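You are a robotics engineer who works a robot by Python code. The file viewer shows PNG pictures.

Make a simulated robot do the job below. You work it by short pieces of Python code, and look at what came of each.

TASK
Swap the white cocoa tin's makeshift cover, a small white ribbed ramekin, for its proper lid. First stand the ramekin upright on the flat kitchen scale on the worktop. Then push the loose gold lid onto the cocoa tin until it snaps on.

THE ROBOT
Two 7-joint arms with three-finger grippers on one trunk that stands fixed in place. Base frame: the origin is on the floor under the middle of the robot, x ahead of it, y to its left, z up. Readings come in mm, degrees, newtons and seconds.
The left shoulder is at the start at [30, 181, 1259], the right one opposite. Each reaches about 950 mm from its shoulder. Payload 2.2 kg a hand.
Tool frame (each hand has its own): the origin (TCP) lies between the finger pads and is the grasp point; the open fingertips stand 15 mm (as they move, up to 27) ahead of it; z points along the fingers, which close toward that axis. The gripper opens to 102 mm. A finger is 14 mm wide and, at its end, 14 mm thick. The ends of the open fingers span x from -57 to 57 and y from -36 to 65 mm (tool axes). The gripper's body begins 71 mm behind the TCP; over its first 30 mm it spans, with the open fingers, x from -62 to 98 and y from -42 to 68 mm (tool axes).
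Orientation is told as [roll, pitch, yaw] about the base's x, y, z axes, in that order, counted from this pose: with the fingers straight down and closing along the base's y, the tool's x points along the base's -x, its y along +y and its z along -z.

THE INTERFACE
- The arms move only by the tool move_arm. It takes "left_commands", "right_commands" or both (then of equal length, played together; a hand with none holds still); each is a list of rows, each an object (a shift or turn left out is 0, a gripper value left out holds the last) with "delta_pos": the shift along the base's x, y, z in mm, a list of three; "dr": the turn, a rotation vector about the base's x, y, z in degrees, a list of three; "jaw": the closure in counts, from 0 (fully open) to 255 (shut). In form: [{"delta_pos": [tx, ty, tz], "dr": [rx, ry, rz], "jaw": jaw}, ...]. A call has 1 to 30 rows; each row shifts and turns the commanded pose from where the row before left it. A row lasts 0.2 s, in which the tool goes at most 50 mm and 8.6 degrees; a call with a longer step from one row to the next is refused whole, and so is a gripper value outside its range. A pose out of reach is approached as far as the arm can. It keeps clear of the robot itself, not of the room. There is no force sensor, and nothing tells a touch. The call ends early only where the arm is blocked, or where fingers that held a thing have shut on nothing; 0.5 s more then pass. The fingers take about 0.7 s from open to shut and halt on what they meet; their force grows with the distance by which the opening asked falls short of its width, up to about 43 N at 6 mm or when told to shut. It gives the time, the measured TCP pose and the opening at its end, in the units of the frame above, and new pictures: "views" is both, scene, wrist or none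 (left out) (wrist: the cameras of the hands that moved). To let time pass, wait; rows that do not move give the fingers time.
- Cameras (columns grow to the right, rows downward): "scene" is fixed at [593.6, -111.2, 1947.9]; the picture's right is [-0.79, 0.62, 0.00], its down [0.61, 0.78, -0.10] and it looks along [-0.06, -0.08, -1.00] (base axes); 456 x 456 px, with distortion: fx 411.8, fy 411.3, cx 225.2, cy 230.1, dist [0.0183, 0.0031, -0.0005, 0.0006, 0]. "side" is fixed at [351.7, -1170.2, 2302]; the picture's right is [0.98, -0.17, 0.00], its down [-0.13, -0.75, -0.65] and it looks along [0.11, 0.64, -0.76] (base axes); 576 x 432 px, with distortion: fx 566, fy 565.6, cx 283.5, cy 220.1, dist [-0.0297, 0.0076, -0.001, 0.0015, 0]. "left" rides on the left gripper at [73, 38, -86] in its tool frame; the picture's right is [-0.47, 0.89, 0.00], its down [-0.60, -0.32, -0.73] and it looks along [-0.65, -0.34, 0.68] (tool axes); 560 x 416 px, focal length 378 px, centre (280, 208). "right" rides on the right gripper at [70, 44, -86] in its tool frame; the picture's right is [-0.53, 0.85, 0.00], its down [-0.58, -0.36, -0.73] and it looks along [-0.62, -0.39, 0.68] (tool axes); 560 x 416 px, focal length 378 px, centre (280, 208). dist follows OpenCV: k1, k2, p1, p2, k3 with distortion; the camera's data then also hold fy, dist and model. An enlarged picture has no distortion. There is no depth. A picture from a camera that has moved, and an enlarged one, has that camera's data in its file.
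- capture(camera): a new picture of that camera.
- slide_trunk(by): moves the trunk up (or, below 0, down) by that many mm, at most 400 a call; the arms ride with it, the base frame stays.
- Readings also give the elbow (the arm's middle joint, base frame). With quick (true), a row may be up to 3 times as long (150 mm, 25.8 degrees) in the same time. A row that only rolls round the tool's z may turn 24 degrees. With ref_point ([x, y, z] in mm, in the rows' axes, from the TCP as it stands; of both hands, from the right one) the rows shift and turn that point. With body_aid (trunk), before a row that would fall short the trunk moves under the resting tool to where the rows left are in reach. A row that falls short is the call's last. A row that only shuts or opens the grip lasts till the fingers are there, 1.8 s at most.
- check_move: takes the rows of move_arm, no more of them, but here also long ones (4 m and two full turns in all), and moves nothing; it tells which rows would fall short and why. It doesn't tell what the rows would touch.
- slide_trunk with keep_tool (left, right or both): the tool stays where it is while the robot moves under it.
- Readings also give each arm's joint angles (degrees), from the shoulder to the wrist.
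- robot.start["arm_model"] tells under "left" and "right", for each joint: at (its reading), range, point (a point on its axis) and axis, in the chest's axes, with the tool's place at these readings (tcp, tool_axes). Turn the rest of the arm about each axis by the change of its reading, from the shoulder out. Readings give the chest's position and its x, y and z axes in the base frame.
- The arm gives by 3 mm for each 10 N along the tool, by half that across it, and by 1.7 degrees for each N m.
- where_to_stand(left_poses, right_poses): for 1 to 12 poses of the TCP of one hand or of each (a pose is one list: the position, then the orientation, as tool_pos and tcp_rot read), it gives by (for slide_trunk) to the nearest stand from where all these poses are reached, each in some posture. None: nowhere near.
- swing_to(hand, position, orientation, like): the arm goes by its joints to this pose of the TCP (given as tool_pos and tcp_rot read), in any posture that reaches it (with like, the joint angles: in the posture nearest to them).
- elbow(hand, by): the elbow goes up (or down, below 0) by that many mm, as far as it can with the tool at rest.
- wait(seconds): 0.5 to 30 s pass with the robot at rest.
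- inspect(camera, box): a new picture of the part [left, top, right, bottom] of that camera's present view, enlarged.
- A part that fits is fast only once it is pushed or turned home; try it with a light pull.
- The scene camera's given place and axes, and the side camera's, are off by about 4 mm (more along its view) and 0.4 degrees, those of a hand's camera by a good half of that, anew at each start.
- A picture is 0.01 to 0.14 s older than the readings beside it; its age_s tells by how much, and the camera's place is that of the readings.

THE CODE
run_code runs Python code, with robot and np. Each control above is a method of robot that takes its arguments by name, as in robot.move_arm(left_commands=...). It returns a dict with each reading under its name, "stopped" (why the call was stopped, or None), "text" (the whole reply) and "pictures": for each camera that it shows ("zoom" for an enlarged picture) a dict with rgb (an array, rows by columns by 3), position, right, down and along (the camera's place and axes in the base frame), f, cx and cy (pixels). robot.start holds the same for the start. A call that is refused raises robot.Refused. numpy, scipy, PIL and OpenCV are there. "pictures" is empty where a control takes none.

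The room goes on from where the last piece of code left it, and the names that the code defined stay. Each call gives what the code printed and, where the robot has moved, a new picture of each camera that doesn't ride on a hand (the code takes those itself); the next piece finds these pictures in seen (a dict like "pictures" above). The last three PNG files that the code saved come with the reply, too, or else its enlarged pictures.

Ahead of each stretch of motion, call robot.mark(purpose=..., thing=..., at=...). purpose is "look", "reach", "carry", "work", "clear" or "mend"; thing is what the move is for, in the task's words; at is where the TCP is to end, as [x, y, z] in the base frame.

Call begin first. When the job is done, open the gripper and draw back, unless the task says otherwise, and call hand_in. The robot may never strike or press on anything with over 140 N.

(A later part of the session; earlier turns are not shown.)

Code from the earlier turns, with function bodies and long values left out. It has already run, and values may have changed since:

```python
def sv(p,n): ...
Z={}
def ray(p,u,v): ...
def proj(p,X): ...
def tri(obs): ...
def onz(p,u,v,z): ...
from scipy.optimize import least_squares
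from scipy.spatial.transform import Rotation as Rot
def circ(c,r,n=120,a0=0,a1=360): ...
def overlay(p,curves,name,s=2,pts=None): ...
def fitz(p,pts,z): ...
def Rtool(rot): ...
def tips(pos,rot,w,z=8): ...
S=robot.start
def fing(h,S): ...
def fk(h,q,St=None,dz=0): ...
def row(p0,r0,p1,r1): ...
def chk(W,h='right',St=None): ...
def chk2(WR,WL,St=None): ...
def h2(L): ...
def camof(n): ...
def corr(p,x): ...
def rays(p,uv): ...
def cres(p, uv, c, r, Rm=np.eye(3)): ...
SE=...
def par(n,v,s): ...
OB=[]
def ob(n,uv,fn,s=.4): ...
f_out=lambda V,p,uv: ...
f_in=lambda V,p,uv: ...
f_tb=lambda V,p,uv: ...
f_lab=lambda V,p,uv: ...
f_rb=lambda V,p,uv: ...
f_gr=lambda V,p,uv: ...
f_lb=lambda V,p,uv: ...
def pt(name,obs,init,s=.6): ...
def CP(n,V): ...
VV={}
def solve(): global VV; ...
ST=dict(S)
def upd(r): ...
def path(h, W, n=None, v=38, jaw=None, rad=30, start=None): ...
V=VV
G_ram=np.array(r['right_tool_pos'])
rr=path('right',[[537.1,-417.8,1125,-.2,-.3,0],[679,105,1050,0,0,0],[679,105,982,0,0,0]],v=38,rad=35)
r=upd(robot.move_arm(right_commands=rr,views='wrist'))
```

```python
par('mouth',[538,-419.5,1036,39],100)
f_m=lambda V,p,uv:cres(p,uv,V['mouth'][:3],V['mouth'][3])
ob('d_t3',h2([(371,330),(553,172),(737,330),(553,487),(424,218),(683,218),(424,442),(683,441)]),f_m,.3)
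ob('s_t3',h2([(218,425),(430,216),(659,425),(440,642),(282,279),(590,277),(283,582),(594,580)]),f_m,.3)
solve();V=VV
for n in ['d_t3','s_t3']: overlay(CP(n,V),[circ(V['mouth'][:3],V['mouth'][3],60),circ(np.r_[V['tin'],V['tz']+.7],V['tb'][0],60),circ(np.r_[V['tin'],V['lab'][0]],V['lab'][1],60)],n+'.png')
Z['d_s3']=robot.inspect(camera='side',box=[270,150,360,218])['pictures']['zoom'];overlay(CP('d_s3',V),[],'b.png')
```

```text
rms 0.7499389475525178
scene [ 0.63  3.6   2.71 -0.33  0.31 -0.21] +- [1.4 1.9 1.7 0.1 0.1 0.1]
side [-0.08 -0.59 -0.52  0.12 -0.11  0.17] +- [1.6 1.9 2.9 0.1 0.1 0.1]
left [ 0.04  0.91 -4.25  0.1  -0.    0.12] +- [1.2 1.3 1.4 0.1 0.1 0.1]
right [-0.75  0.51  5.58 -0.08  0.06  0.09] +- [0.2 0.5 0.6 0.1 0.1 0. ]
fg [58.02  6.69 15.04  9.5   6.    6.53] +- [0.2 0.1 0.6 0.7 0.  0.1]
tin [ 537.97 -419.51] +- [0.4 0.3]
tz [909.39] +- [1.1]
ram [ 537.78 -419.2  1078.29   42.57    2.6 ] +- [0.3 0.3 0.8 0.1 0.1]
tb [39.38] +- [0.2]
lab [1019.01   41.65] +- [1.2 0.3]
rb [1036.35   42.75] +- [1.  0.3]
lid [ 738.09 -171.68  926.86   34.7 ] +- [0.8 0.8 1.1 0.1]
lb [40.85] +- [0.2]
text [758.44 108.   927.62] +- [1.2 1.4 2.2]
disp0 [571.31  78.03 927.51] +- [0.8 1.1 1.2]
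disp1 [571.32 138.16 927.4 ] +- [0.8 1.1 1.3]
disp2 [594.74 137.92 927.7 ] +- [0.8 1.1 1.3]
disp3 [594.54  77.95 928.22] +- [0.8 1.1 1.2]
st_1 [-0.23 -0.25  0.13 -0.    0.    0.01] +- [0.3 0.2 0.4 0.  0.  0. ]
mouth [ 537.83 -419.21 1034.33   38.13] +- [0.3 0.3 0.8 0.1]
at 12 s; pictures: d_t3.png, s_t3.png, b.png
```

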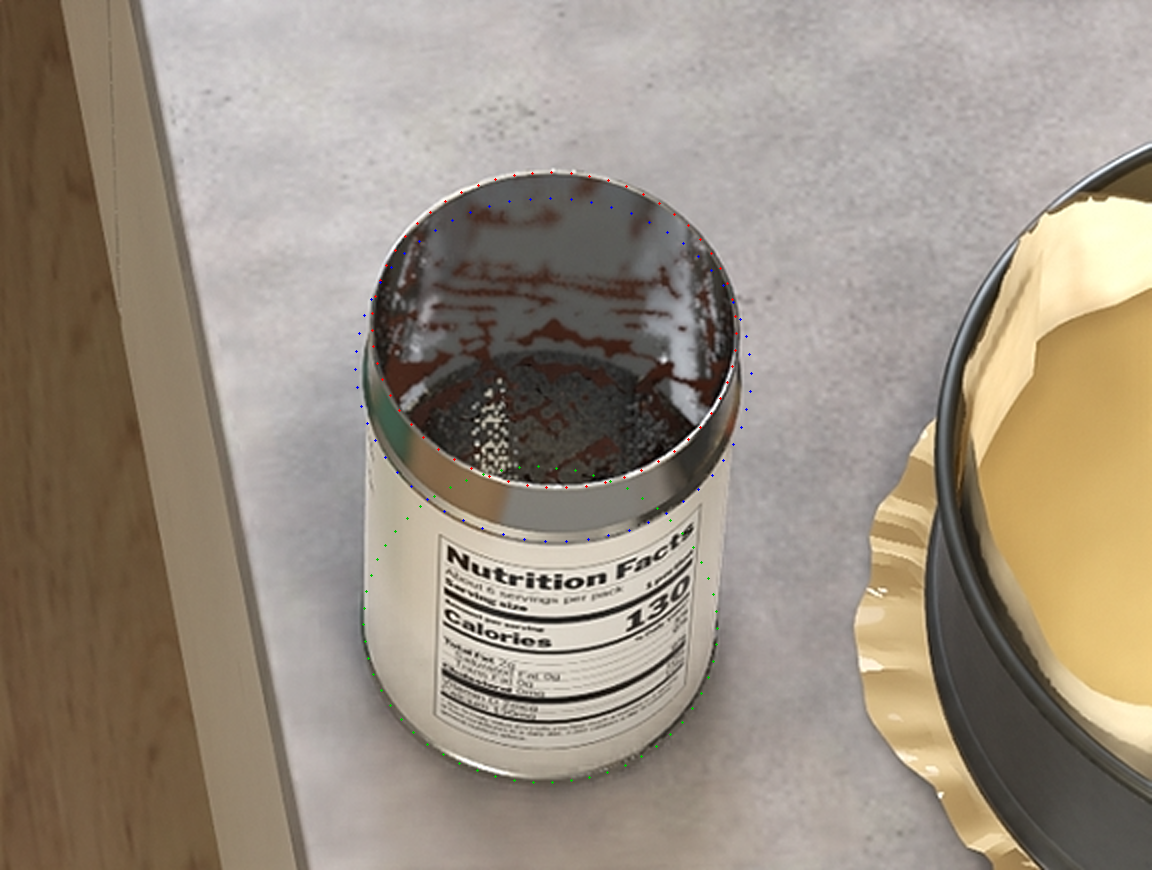

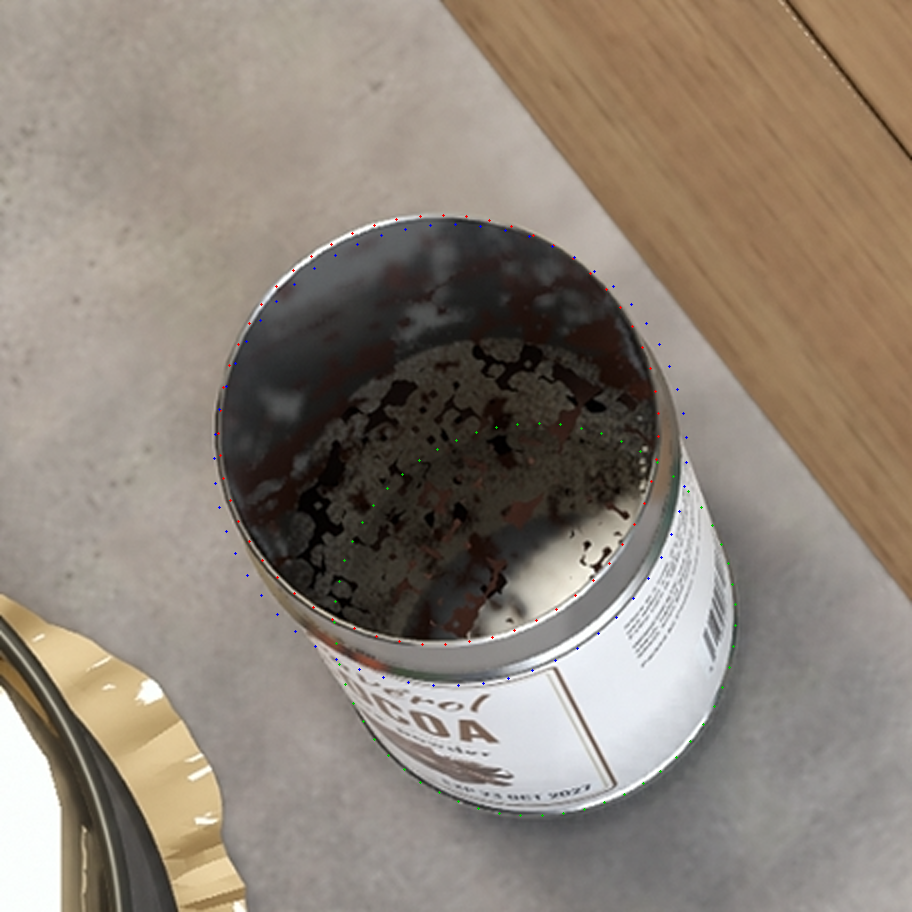

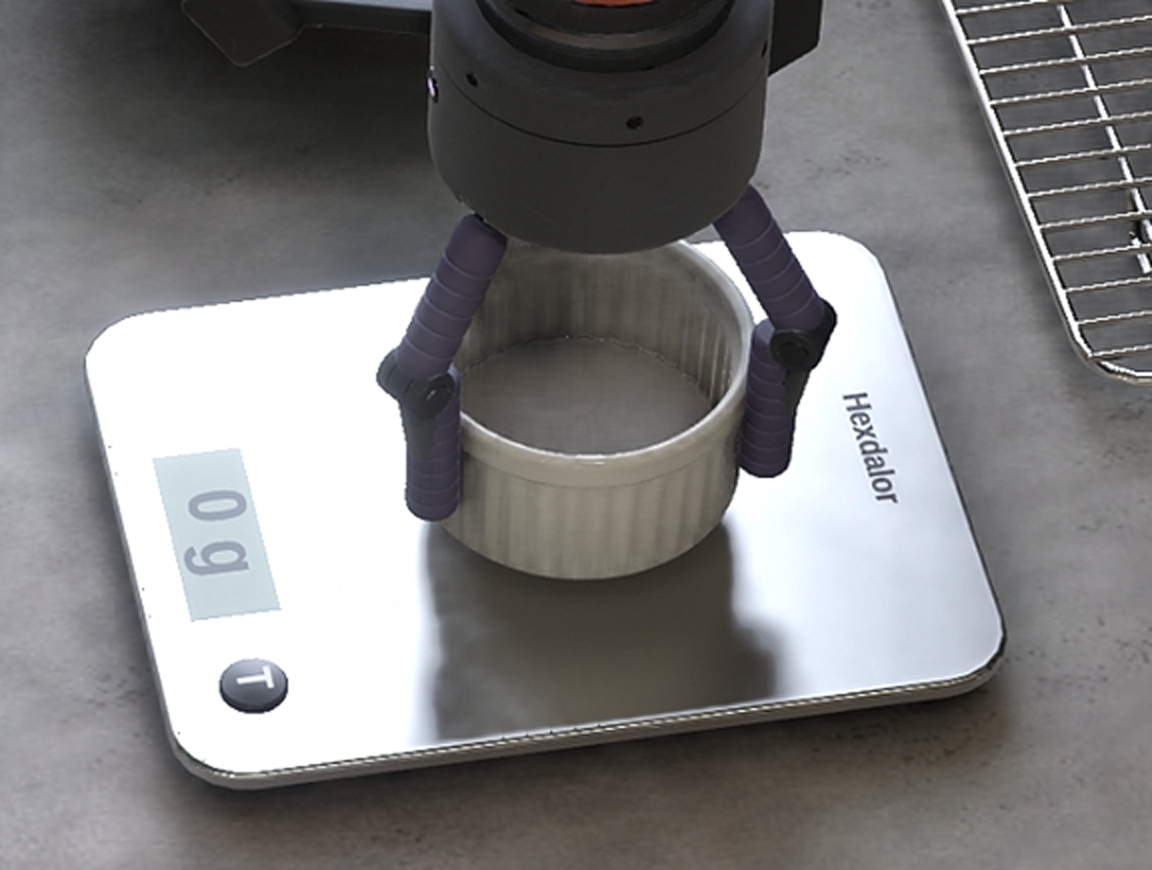

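```python
rr=path('right',[[679.1,105.1,966.3,0,0,-.1]],n=4)
r=upd(robot.move_arm(right_commands=rr))
Z['d_s4']=robot.inspect(camera='side',box=[270,150,360,218])['pictures']['zoom'];sv(Z['d_s4'],'b.png')
```

```text
stopped: None t 12.8 R [677.8, 103.5, 965.6] [0.3, 0.0, -0.1] 84.7 q [-20.8, 82.1, 7.3, 31.3, -20.0, 67.8, 29.8] chest [5.6, 2.4, 1258.3]
at 13 s; pictures: scene, side, b.png
```

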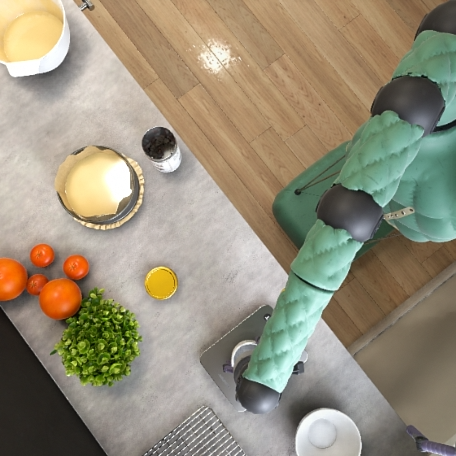

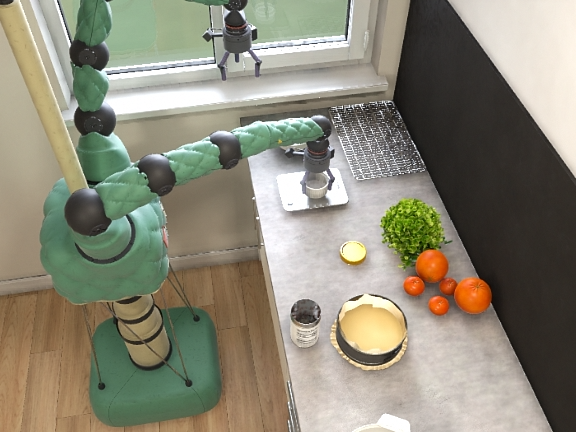

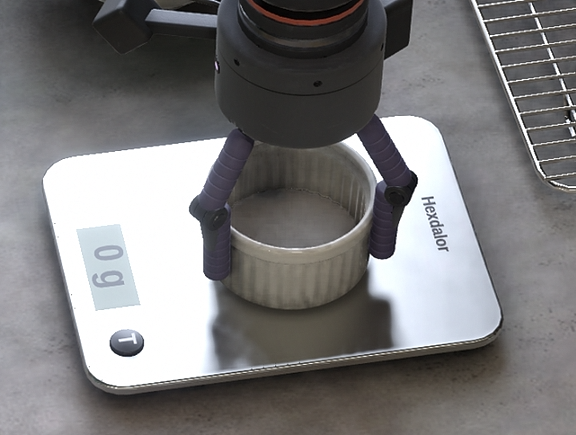

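```python
Z['l_s4']=robot.inspect(camera='left',box=[135,50,325,210])['pictures']['zoom']
c=np.array(ST['right_tool_pos'])
for n in ['l_s4','d_s4']: overlay(CP(n,V),[circ(c+[0,0,V['rb'][0]-G_ram[2]],V['rb'][1],60),circ(c+[0,0,V['ram'][2]-G_ram[2]],45.1,60)],n+'.png')
```

```text
at 13 s; pictures: l_s4.png, d_s4.png
```

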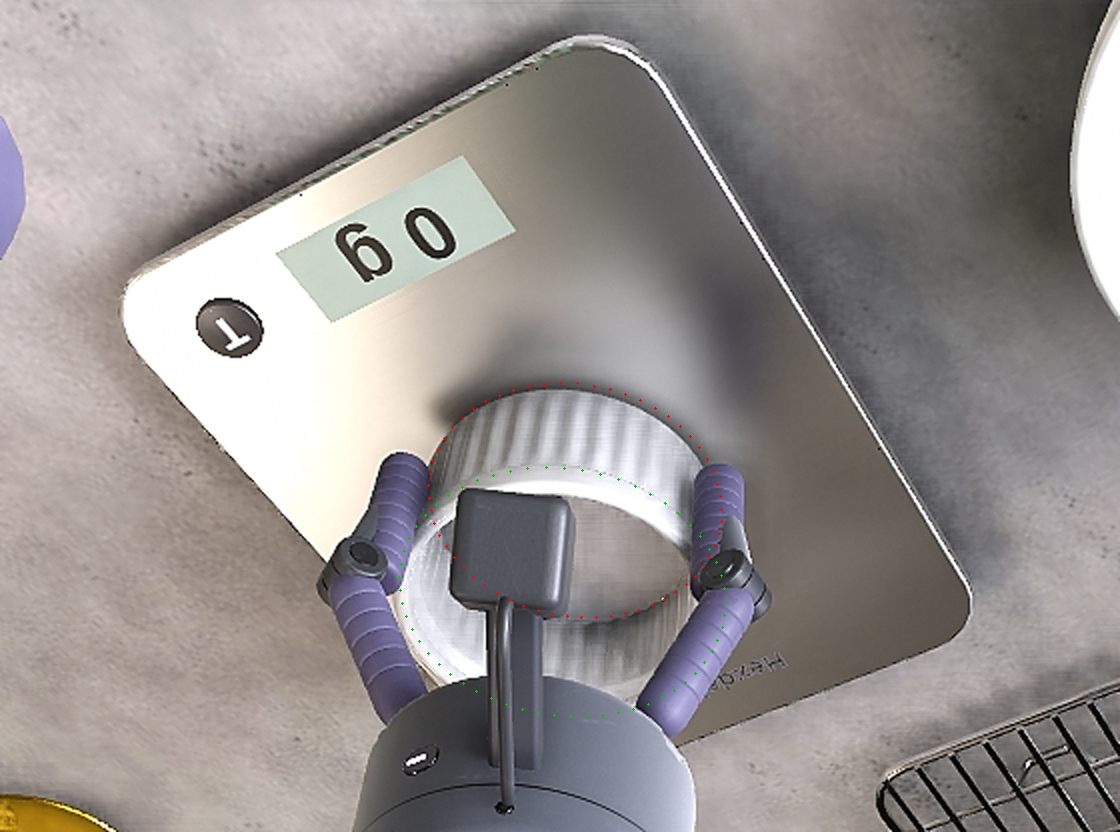

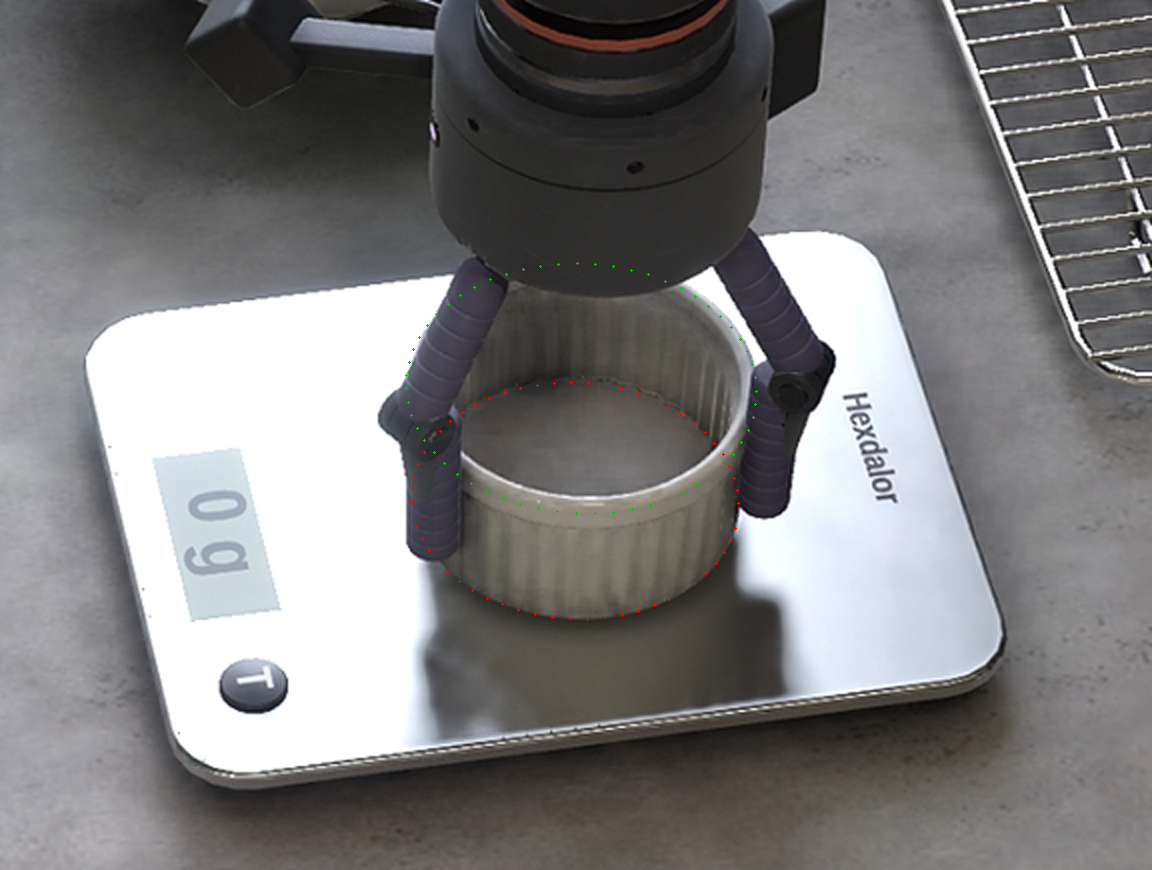

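```python
r=upd(robot.move_arm(right_commands=[{'delta_pos':[0,0,-1.5]},{'delta_pos':[0,0,-1]}]))
Z['d_s5']=robot.inspect(camera='side',box=[270,150,360,218])['pictures']['zoom'];overlay(Z['d_s5'],[],'b.png')
```

```text
stopped: None t 13.7 R [679.0, 105.7, 966.4] [-0.1, -0.1, -0.1] 84.7 q [-20.9, 82.7, 6.9, 30.8, -20.4, 68.0, 30.1] chest [4.9, 2.3, 1258.4]
at 14 s; pictures: scene, side, b.png
```

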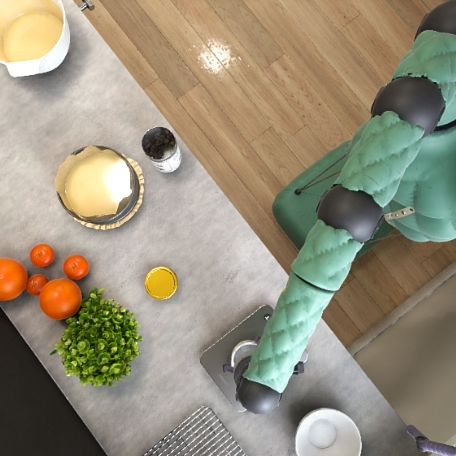

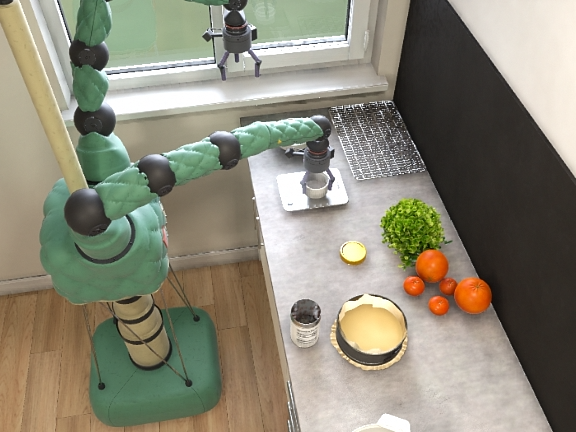

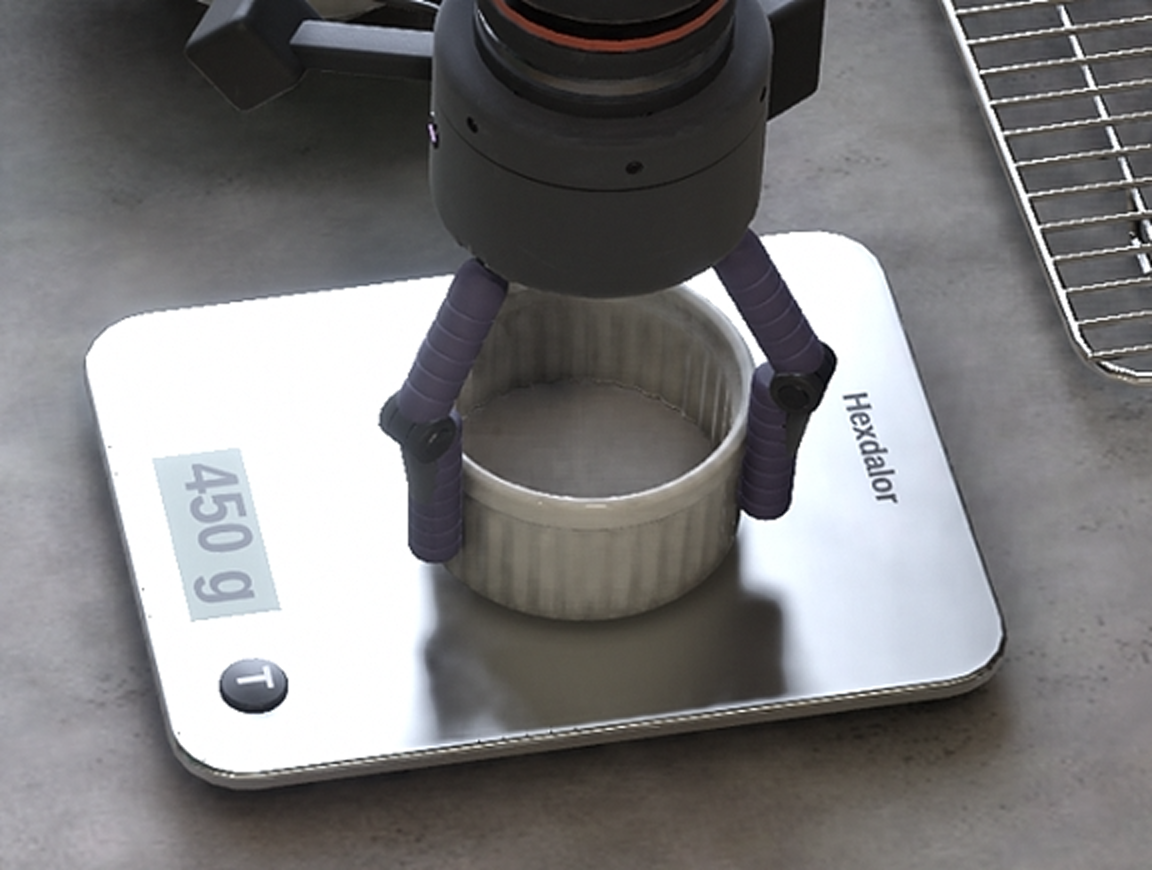

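```python
robot.mark(purpose='clear',thing='small white ribbed ramekin',at=[679,105,1010])
rr=path('right',[[679,105,1030,0,0,0],[730,-160,1010,0,0,0],[738,-171.7,966,0,0,0]],v=34,rad=25,start=[679,105,964.3,0,0,0])
print(np.cumsum([x['delta_pos'] for x in rr],0).round(0)+[679,105,964.3])
print(robot.check_move(right_commands=[{'jaw':0}]+rr)['text'])
r=upd(robot.move_arm(right_commands=[{'jaw':0}]+[{'delta_pos':[0,0,d]} for d in (8,16,16)]))
robot.mark(purpose='reach',thing='loose gold lid',at=[738,-171.7,933])
rr=path('right',[[679,105,1030,0,0,0],[730,-160,1010,0,0,0],[738,-171.7,966,0,0,0]],v=36,rad=25)
r=upd(robot.move_arm(right_commands=rr,views='wrist'))
Z['r6']=r['pictures']['right'];Z['r6']['st']=6;S6=dict(ST)
overlay(CP('r6',V),[circ(V['lid'][:3],V['lid'][3]),circ(np.r_[V['lid'][:2],V['tz']+.3],V['lb'][0])],'a.png')
Z['d_l6']=robot.inspect(camera='side',box=[310,205,405,277])['pictures']['zoom'];overlay(CP('d_l6',V),fing('right',ST),'b.png')
Z['l_l6']=robot.inspect(camera='left',box=[75,185,185,268])['pictures']['zoom'];overlay(CP('l_l6',V),fing('right',ST),'c.png')
```

```text
[[ 679.   105.   975.3]
 [ 679.   105.   997.3]
 [ 681.    94.  1026.3]
 [ 687.    61.  1026.3]
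 [ 694.    29.  1024.3]
 [ 700.    -4.  1021.3]
 [ 706.   -37.  1019.3]
 [ 713.   -69.  1017.3]
 [ 719.  -102.  1014.3]
 [ 725.  -134.  1012.3]
 [ 732.  -162.   997.3]
 [ 736.  -169.   976.3]
 [ 738.  -172.   966.3]]
every row is in reach
stopped: None t 15.4 R [679.2, 105.1, 1004.9] [-0.2, -0.1, -0.1] 99.5 q [-22.0, 78.5, 7.2, 33.1, -20.0, 70.0, 30.4] chest [5.2, 2.4, 1258.3]
stopped: None t 19.0 R [739.5, -172.2, 965.2] [-0.1, 0.4, -0.1] 99.5 q [1.1, 76.2, 4.5, 32.0, -21.5, 68.6, 7.2] chest [4.4, -0.1, 1259.2]
at 19 s; pictures: scene, side, a.png, b.png, c.png
```

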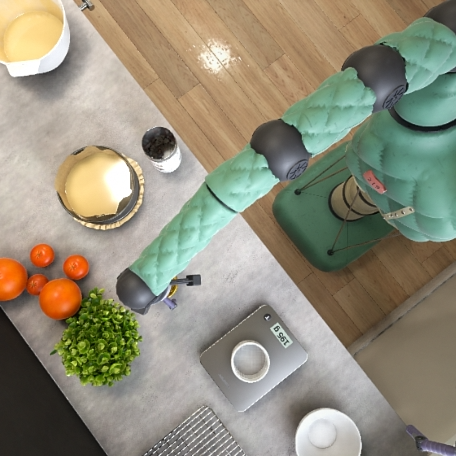

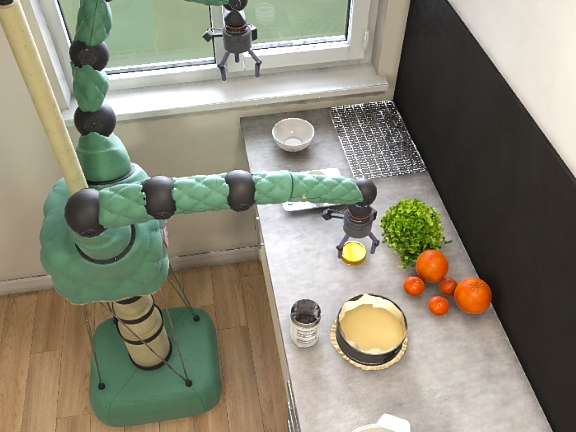

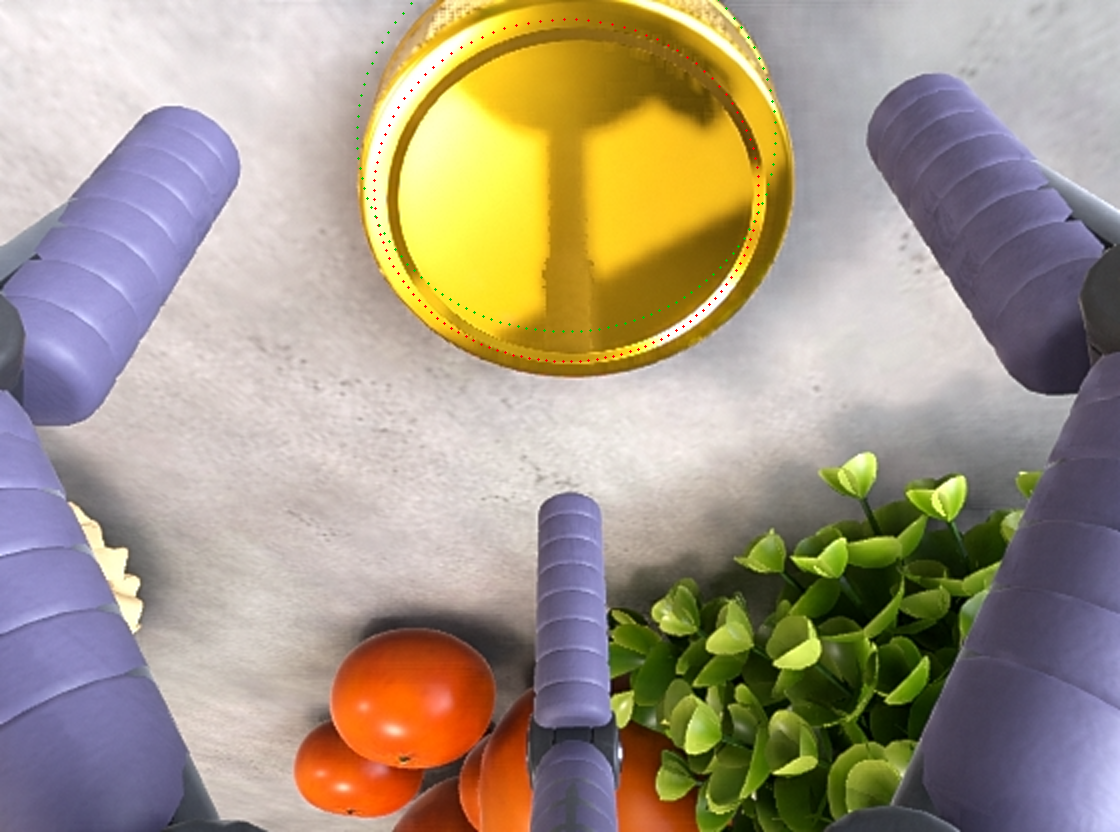

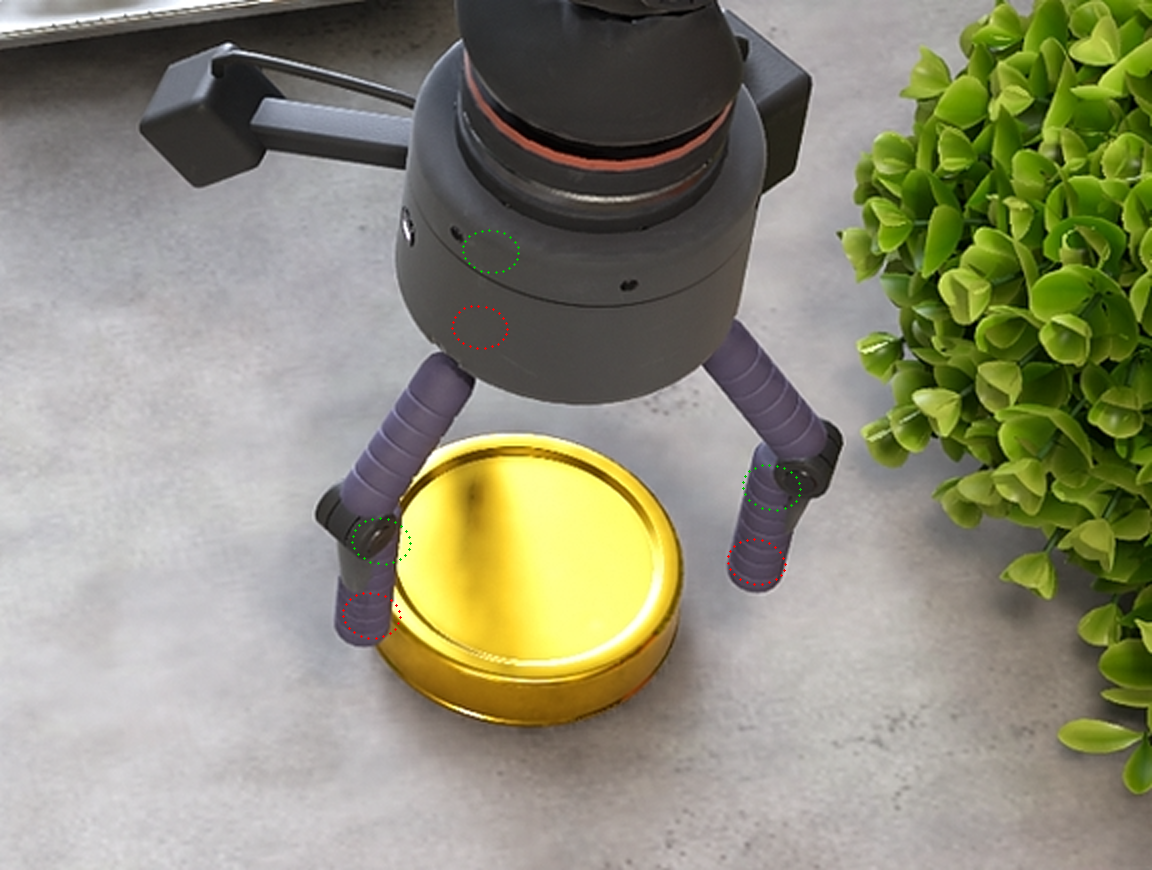

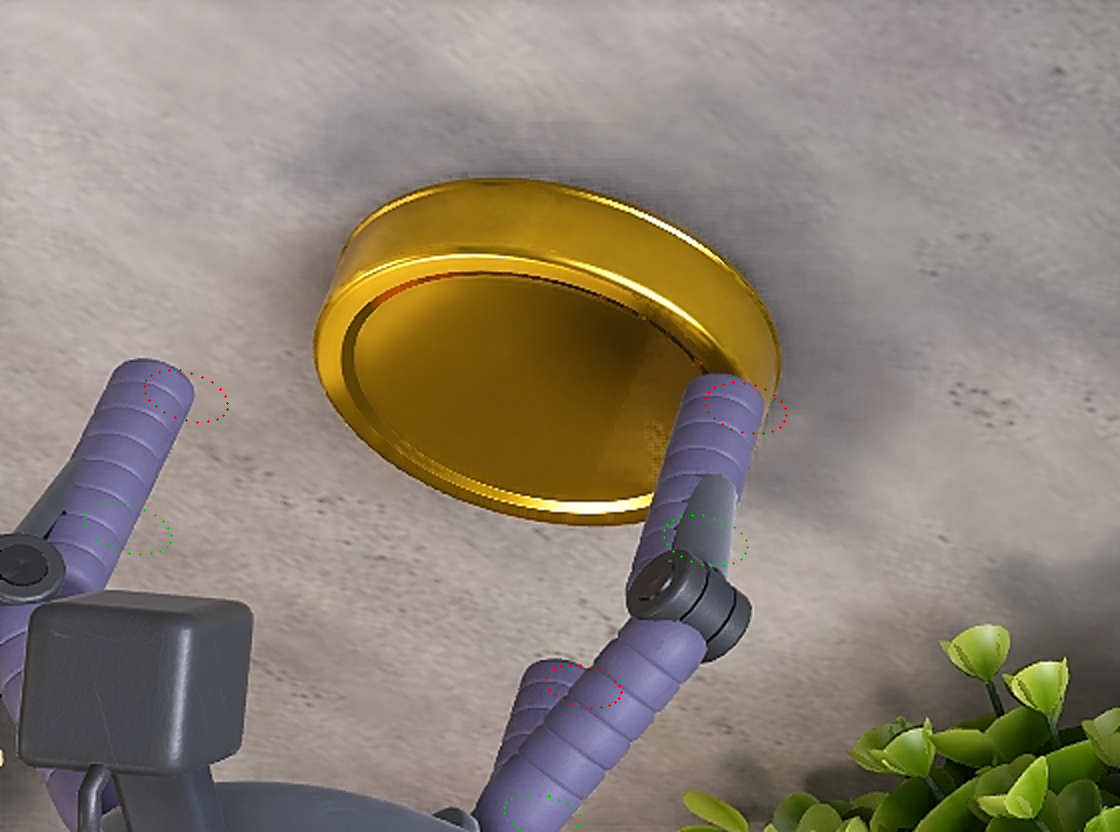

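```python
STP={}
def stop(k,pos,rot,names):
    STP[k]=(np.array(pos,float),Rtool(rot)); par('st_%s'%k,[0]*6,[.7,.7,.7,.12,.12,.12])
    for n in names: Z[n]['st']=k
def tool(V,k):
    x=V['st_%s'%k];return STP[k][0]+x[:3],Rot.from_rotvec(np.radians(x[3:])).as_matrix()@STP[k][1]
def CP(n,V):
    p=corr(Z[n],V[camof(n)]);k=Z[n].get('st')
    if k is not None and 'st_%s'%k in V and k in STP:
        x=V['st_%s'%k];Rm=Rot.from_rotvec(np.radians(x[3:])).as_matrix();c=STP[k][0]
        p['position']=c+x[:3]+Rm@(p['position']-c)
        for a in ['right','down','along']: p[a]=Rm@p[a]
    return p
stop(0,S['right_tool_pos'],S['right_tcp_rot'],['right0','r_tin','r_fa','r_fb','r_fc'])
stop(1,[537.4,-417.9,1117.1],[0,.1,0],['r1'])
stop(6,S6['right_tool_pos'],S6['right_tcp_rot'],['r6'])
stop('l0',S['left_tool_pos'],S['left_tcp_rot'],['left0','l_lid']);stop('l1',[470,290,1300],[0,0,0],['l1','l_scale','l_lid1']);stop('l6',S6['left_tool_pos'],S6['left_tcp_rot'],['l_l6'])
OB[:]=[o for o in OB if o[0] not in ('r_fa','r_fb','r_fc','s_rh','d_rh')]
def fob(n,st,a,k,L_,s):
    def f(V,p,uv):
        g=V['fg'];z=g[2] if k==0 else g[3]-(k-1)*g[4];P,Rm=tool(V,st)
        return cres(p,uv,P+Rm@[g[0]*np.cos(np.radians(a)),g[0]*np.sin(np.radians(a)),z],g[5] if k==0 else g[1],Rm)
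    ob(n,h2(L_),f,s)
for (n,a),LL in SE.items():
    for k,L_ in enumerate(LL):
        if k in (0,1,4,7): fob(n,0,a,k,L_,.2 if n[0]=='r' else .6)
fob('d_l6',6,-30,0,[(336,628),(345,641),(362,646),(380,641),(389,628)],.6)
fob('d_l6',6,210,0,[(730,574),(740,587),(756,591),(773,587),(783,574)],.6)
fob('l_l6',6,-30,0,[(116,368),(140,359),(165,362),(188,376),(194,390)],.5)
fob('l_l6',6,90,0,[(691,384),(705,375),(725,374),(748,381),(764,398)],.5)
fob('l_l6',6,210,0,[(527,666),(545,659),(570,661)],.5)
ob('l_l6',h2([(342,362),(375,298),(480,269),(590,287),(680,334),(590,512),(470,490),(380,435)]),f_gr)
ob('l_l6',h2([(340,256),(385,205),(440,184),(505,177),(600,191),(690,231),(755,292),(782,355)]),f_lb)
ob('r6',h2([(388,190),(420,100),(490,43),(575,27),(660,44),(730,100),(766,190),(735,285),(660,343),(575,361),(490,344),(415,277)]),f_gr,.3)
solve();V=VV
overlay(CP('r6',V),[circ(V['lid'][:3],V['lid'][3]),circ(np.r_[V['lid'][:2],V['tz']+.3],V['lb'][0])],'a.png')
print(tool(V,6)[0])
```

```text
rms 0.814984988593301
scene [ 0.71  4.07  1.2  -0.37  0.31 -0.21] +- [1.5 1.9 1.6 0.1 0.1 0.1]
side [-0.07 -0.62 -3.33  0.15 -0.1   0.17] +- [1.7 1.9 2.7 0.1 0.1 0.1]
left [ 1.1   1.16 -3.47  0.11  0.05  0.05] +- [1.3 1.4 1.7 0.1 0.1 0.1]
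right [-0.81  0.4   5.17 -0.09  0.1   0.11] +- [0.2 0.5 0.5 0.1 0.1 0.1]
fg [58.11  6.85 15.09  9.46  6.01  6.67] +- [0.1 0.2 0.6 0.7 0.  0.1]
tin [ 538.56 -419.06] +- [0.5 0.5]
tz [908.6] +- [0.9]
ram [ 538.34 -418.8  1078.13   42.66    2.59] +- [0.4 0.4 0.8 0.1 0.1]
tb [39.44] +- [0.2]
lab [1018.46   41.67] +- [1.1 0.3]
rb [1036.02   42.83] +- [1.1 0.3]
lid [ 739.29 -170.75  925.96   34.63] +- [0.6 0.6 0.9 0.1]
lb [40.8] +- [0.2]
text [759.42 109.31 927.41] +- [1.1 1.3 2.2]
disp0 [572.09  79.24 927.7 ] +- [0.8 0.9 1.3]
disp1 [572.06 139.35 927.77] +- [0.8 1.  1.4]
disp2 [595.5  139.12 928.04] +- [0.8 1.  1.4]
disp3 [595.32  79.16 928.38] +- [0.8 0.9 1.3]
st_1 [ 0.44  0.05 -0.43  0.02 -0.08  0.  ] +- [0.4 0.4 0.5 0.1 0.1 0.1]
mouth [ 538.41 -418.79 1034.01   38.21] +- [0.4 0.5 0.8 0.1]
st_0 [ 0.25  0.17  0.23 -0.06  0.02  0.02] +- [0.5 0.5 0.5 0.1 0.1 0.1]
st_6 [-0.87 -0.53  0.01  0.12 -0.01 -0.01] +- [0.6 0.6 0.6 0.1 0.1 0.1]
st_l0 [-0.18  0.11  0.08  0.03  0.02 -0.01] +- [0.6 0.6 0.7 0.1 0.1 0.1]
st_l1 [ 0.21 -0.3  -0.13  0.05  0.03 -0.06] +- [0.6 0.6 0.7 0.1 0.1 0.1]
st_l6 [ 0.04  0.31  0.22 -0.04 -0.01  0.06] +- [0.6 0.6 0.7 0.1 0.1 0.1]
[ 738.63399446 -172.72525049  965.20800342]
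at 19 s; pictures: a.png
```

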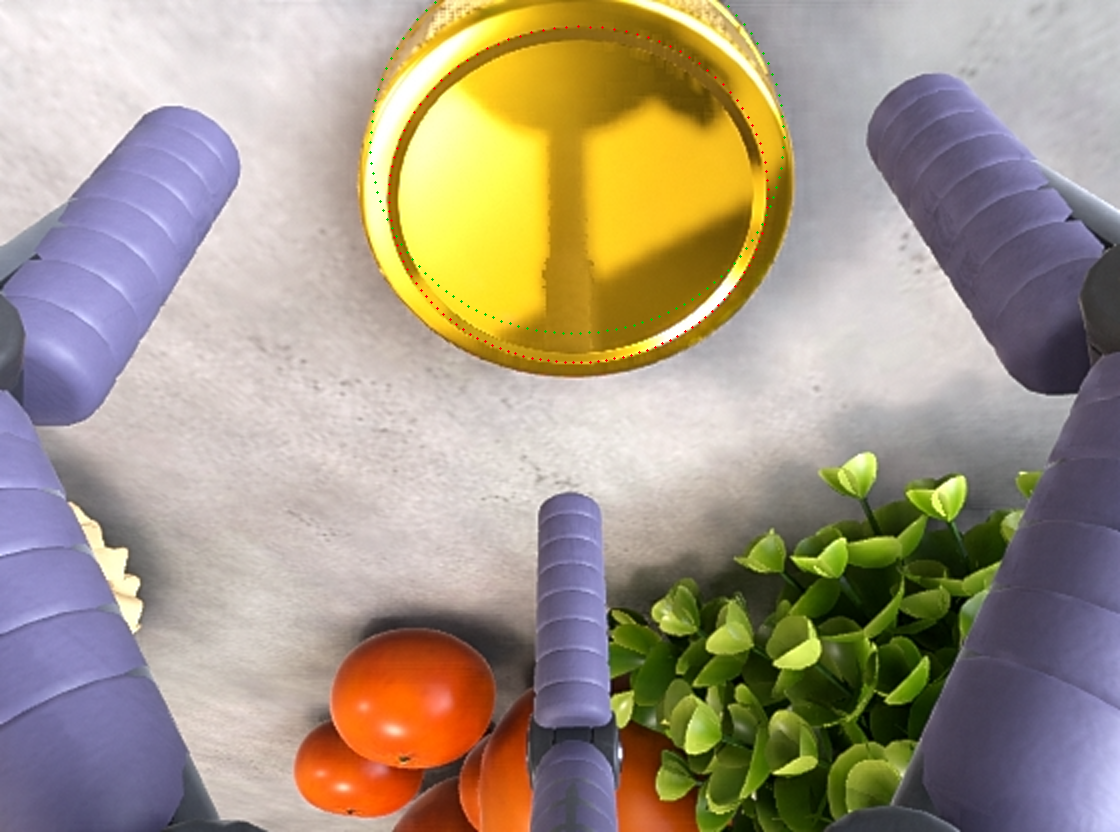

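```python
p=CP('r2',V);Rm=Rtool([-.2,-.3,0])
T={-30:[(215,123),(240,114),(270,122),(292,140),(301,160)],90:[(807,135),(822,105),(850,88),(875,87),(893,97)]}
f=lambda x:np.concatenate([cres(p,h2(L_),G_ram+Rm@[x[0]*np.cos(np.radians(a)),x[0]*np.sin(np.radians(a)),x[1]],V['fg'][5],Rm) for a,L_ in T.items()])
s=least_squares(f,[50,20]);print(s.x,s.fun.round(2))
print(chk([[740.2,-170.2,933,0,0,0]],St=ST)['text'])
```

```text
[50.47435552 21.50465165] [ 0.81  0.01 -0.63 -0.9  -1.11  1.25  1.23  0.7  -0.01 -0.76]
every row is in reach
at 19 s; pictures: scene, side
```

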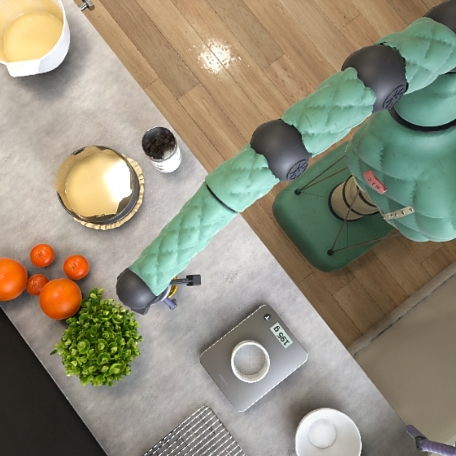

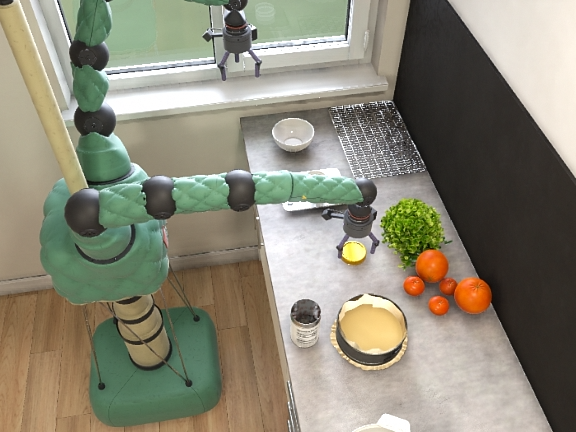

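```python
p_,R_,_=fk('right',ST['right_joint angles'],ST);print(p_,Rot.from_matrix(R_@np.diag([-1,1,-1.])).as_euler('xyz',degrees=True))
rr=path('right',[[739.3,-170.8,933.8,0,0,0]],n=4,start=[738.6,-172.7,965.2,0,.25,0])+[{'delta_pos':[0,0,0]},{'jaw':110}]
r=upd(robot.move_arm(right_commands=rr,views='wrist'))
Z['r7']=r['pictures']['right'];S7=dict(ST)
overlay(CP('r7',V),[circ(V['lid'][:3],V['lid'][3]),circ(np.r_[V['lid'][:2],V['tz']+.3],V['lb'][0])],'a.png')
Z['d_l7']=robot.inspect(camera='side',box=[310,205,405,277])['pictures']['zoom'];overlay(CP('d_l7',V),[],'b.png')
Z['l_l7']=robot.inspect(camera='left',box=[75,185,185,268])['pictures']['zoom'];overlay(CP('l_l7',V),[],'c.png')
```

```text
[ 735.71985995 -171.42953683  969.94925765] [-0.01306073  0.28095267 -0.10173553]
stopped: None t 21.6 R [739.1, -170.0, 934.4] [0.0, -0.1, -0.1] 80.7 q [1.8, 79.4, 4.5, 30.3, -21.9, 66.5, 7.2] chest [4.3, -0.1, 1259.2]
at 22 s; pictures: scene, side, a.png, b.png, c.png
```

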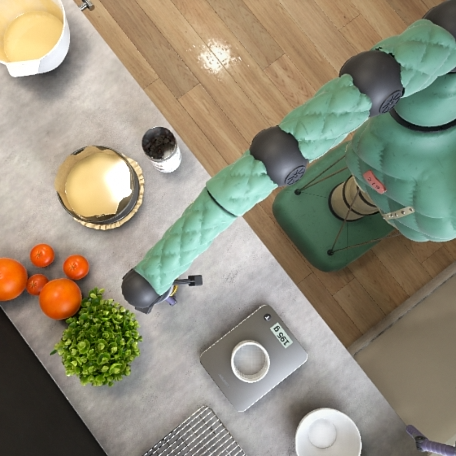

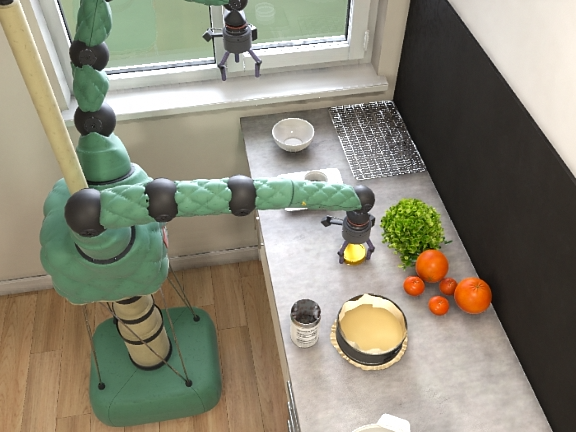

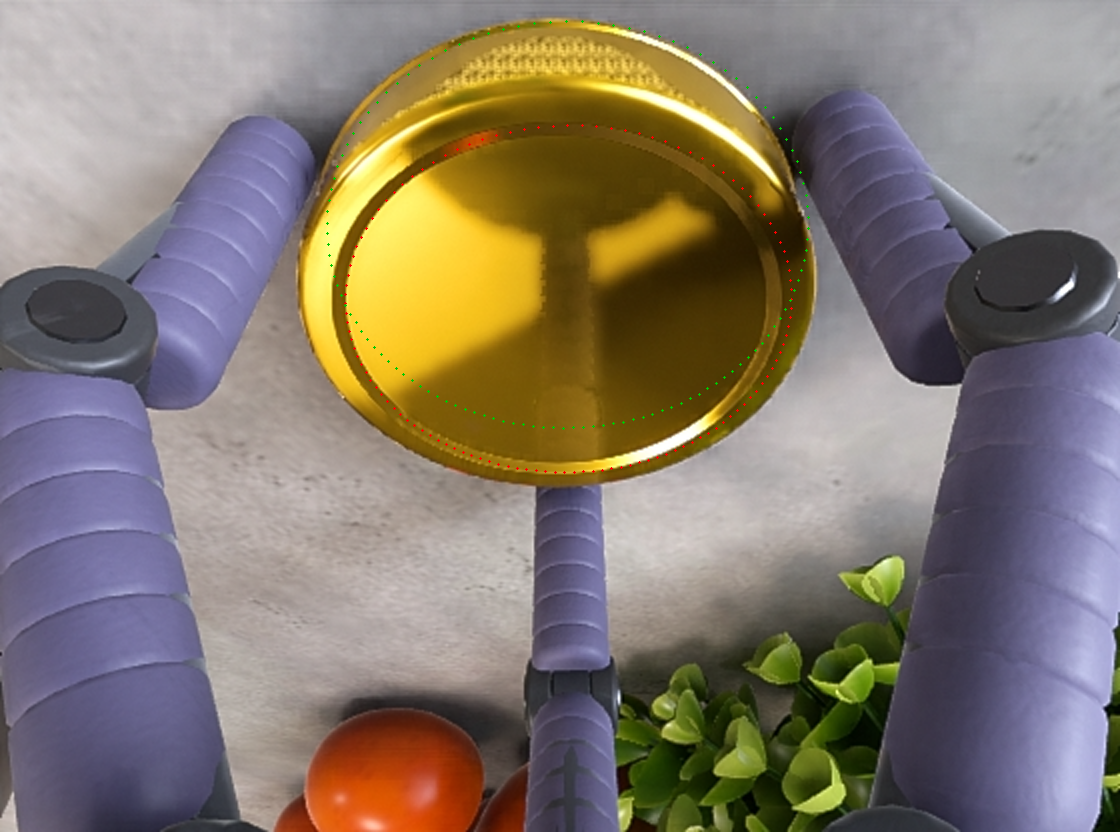

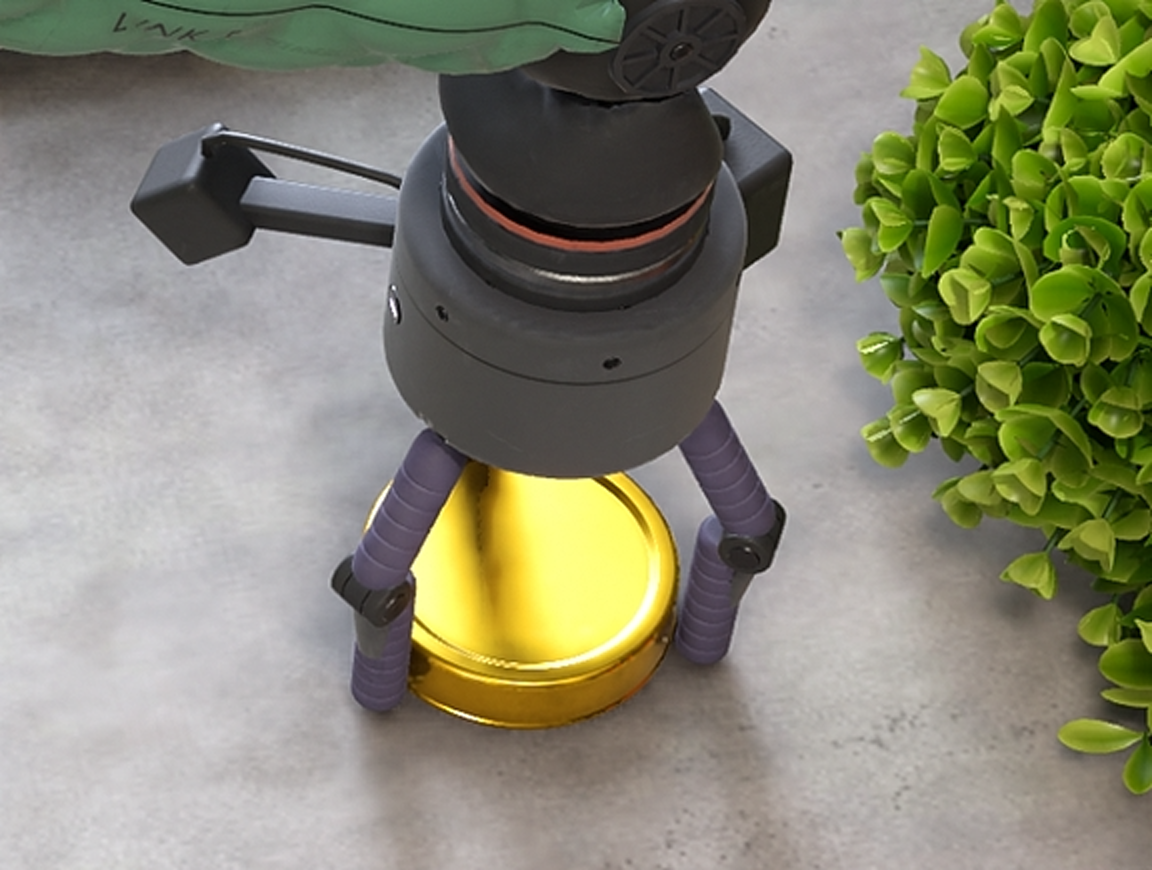

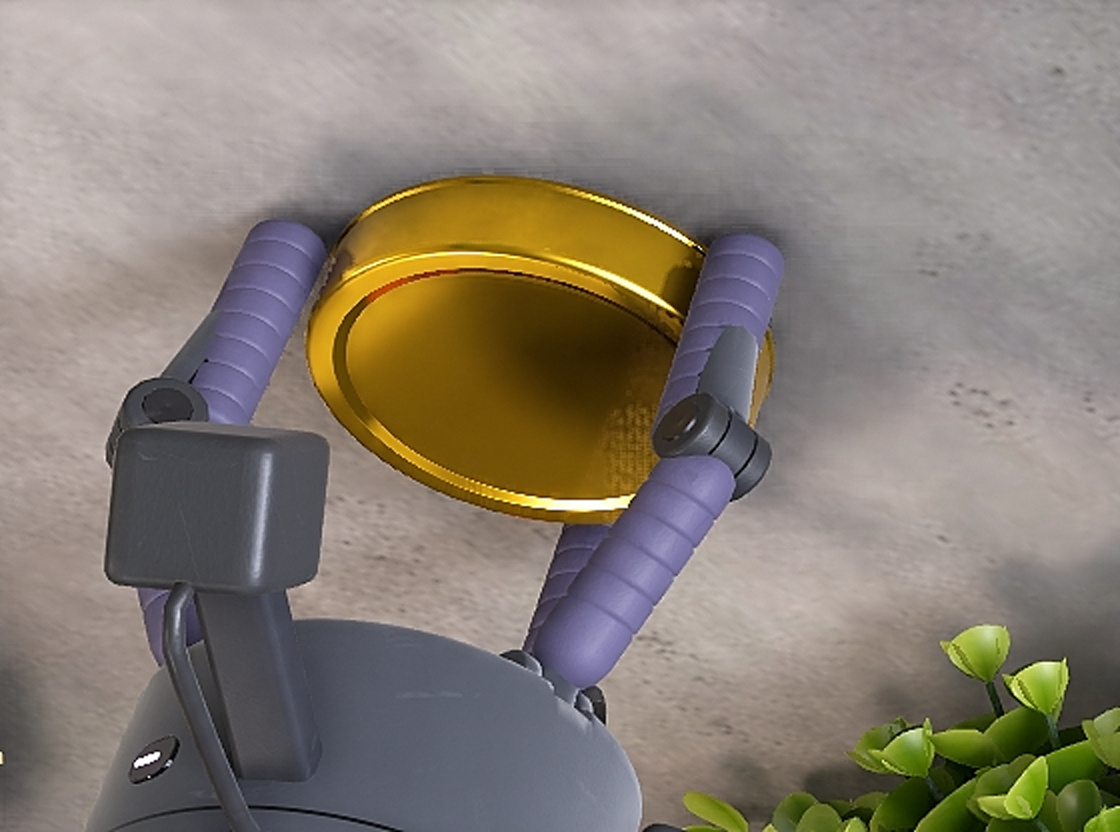

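```python
robot.mark(purpose='carry',thing='loose gold lid',at=[538.4,-418.8,1058])
rr=path('right',[[737,-171,1010,0,0,0],[590,-355,1100,0,0,0],[538.4,-418.8,1100,0,0,0],[538.4,-418.8,1068.5,0,0,0]],v=36,rad=35,start=[739.2,-170.6,934.1,0,0,0])
print(np.cumsum([x['delta_pos'] for x in rr],0).round(0)+[739,-170,934])
print(robot.check_move(right_commands=rr)['text'])
r=upd(robot.move_arm(right_commands=rr,views='wrist'))
Z['r8']=r['pictures']['right'];S8=dict(ST)
c=np.array(ST['right_tool_pos'])
cur=[circ(c+[0,0,-8.2],V['lid'][3],60),circ(c+[0,0,-25.2],V['lb'][0],60),circ(V['mouth'][:3],V['mouth'][3],60)]
overlay(CP('r8',V),cur,'a.png')
Z['d_t8']=robot.inspect(camera='side',box=[270,285,345,355])['pictures']['zoom'];overlay(CP('d_t8',V),cur,'b.png')
Z['s_t8']=robot.inspect(camera='scene',box=[125,110,195,180])['pictures']['zoom'];overlay(CP('s_t8',V),cur,'c.png')
```

```text
[[ 739. -170.  946.]
 [ 738. -170.  969.]
 [ 732. -176. 1003.]
 [ 715. -198. 1023.]
 [ 694. -224. 1036.]
 [ 673. -250. 1049.]
 [ 653. -276. 1061.]
 [ 632. -301. 1074.]
 [ 611. -327. 1087.]
 [ 590. -354. 1096.]
 [ 568. -381. 1100.]
 [ 546. -408. 1097.]
 [ 538. -418. 1080.]
 [ 538. -418. 1068.]]
every row is in reach
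stopped: None t 25.4 R [537.3, -420.3, 1067.5] [0.1, -0.1, -0.1] 80.7 q [22.6, 24.0, 20.9, 78.3, -23.8, 51.2, -8.4] chest [4.0, 0.3, 1256.9]
at 25 s; pictures: scene, side, a.png, b.png, c.png
```

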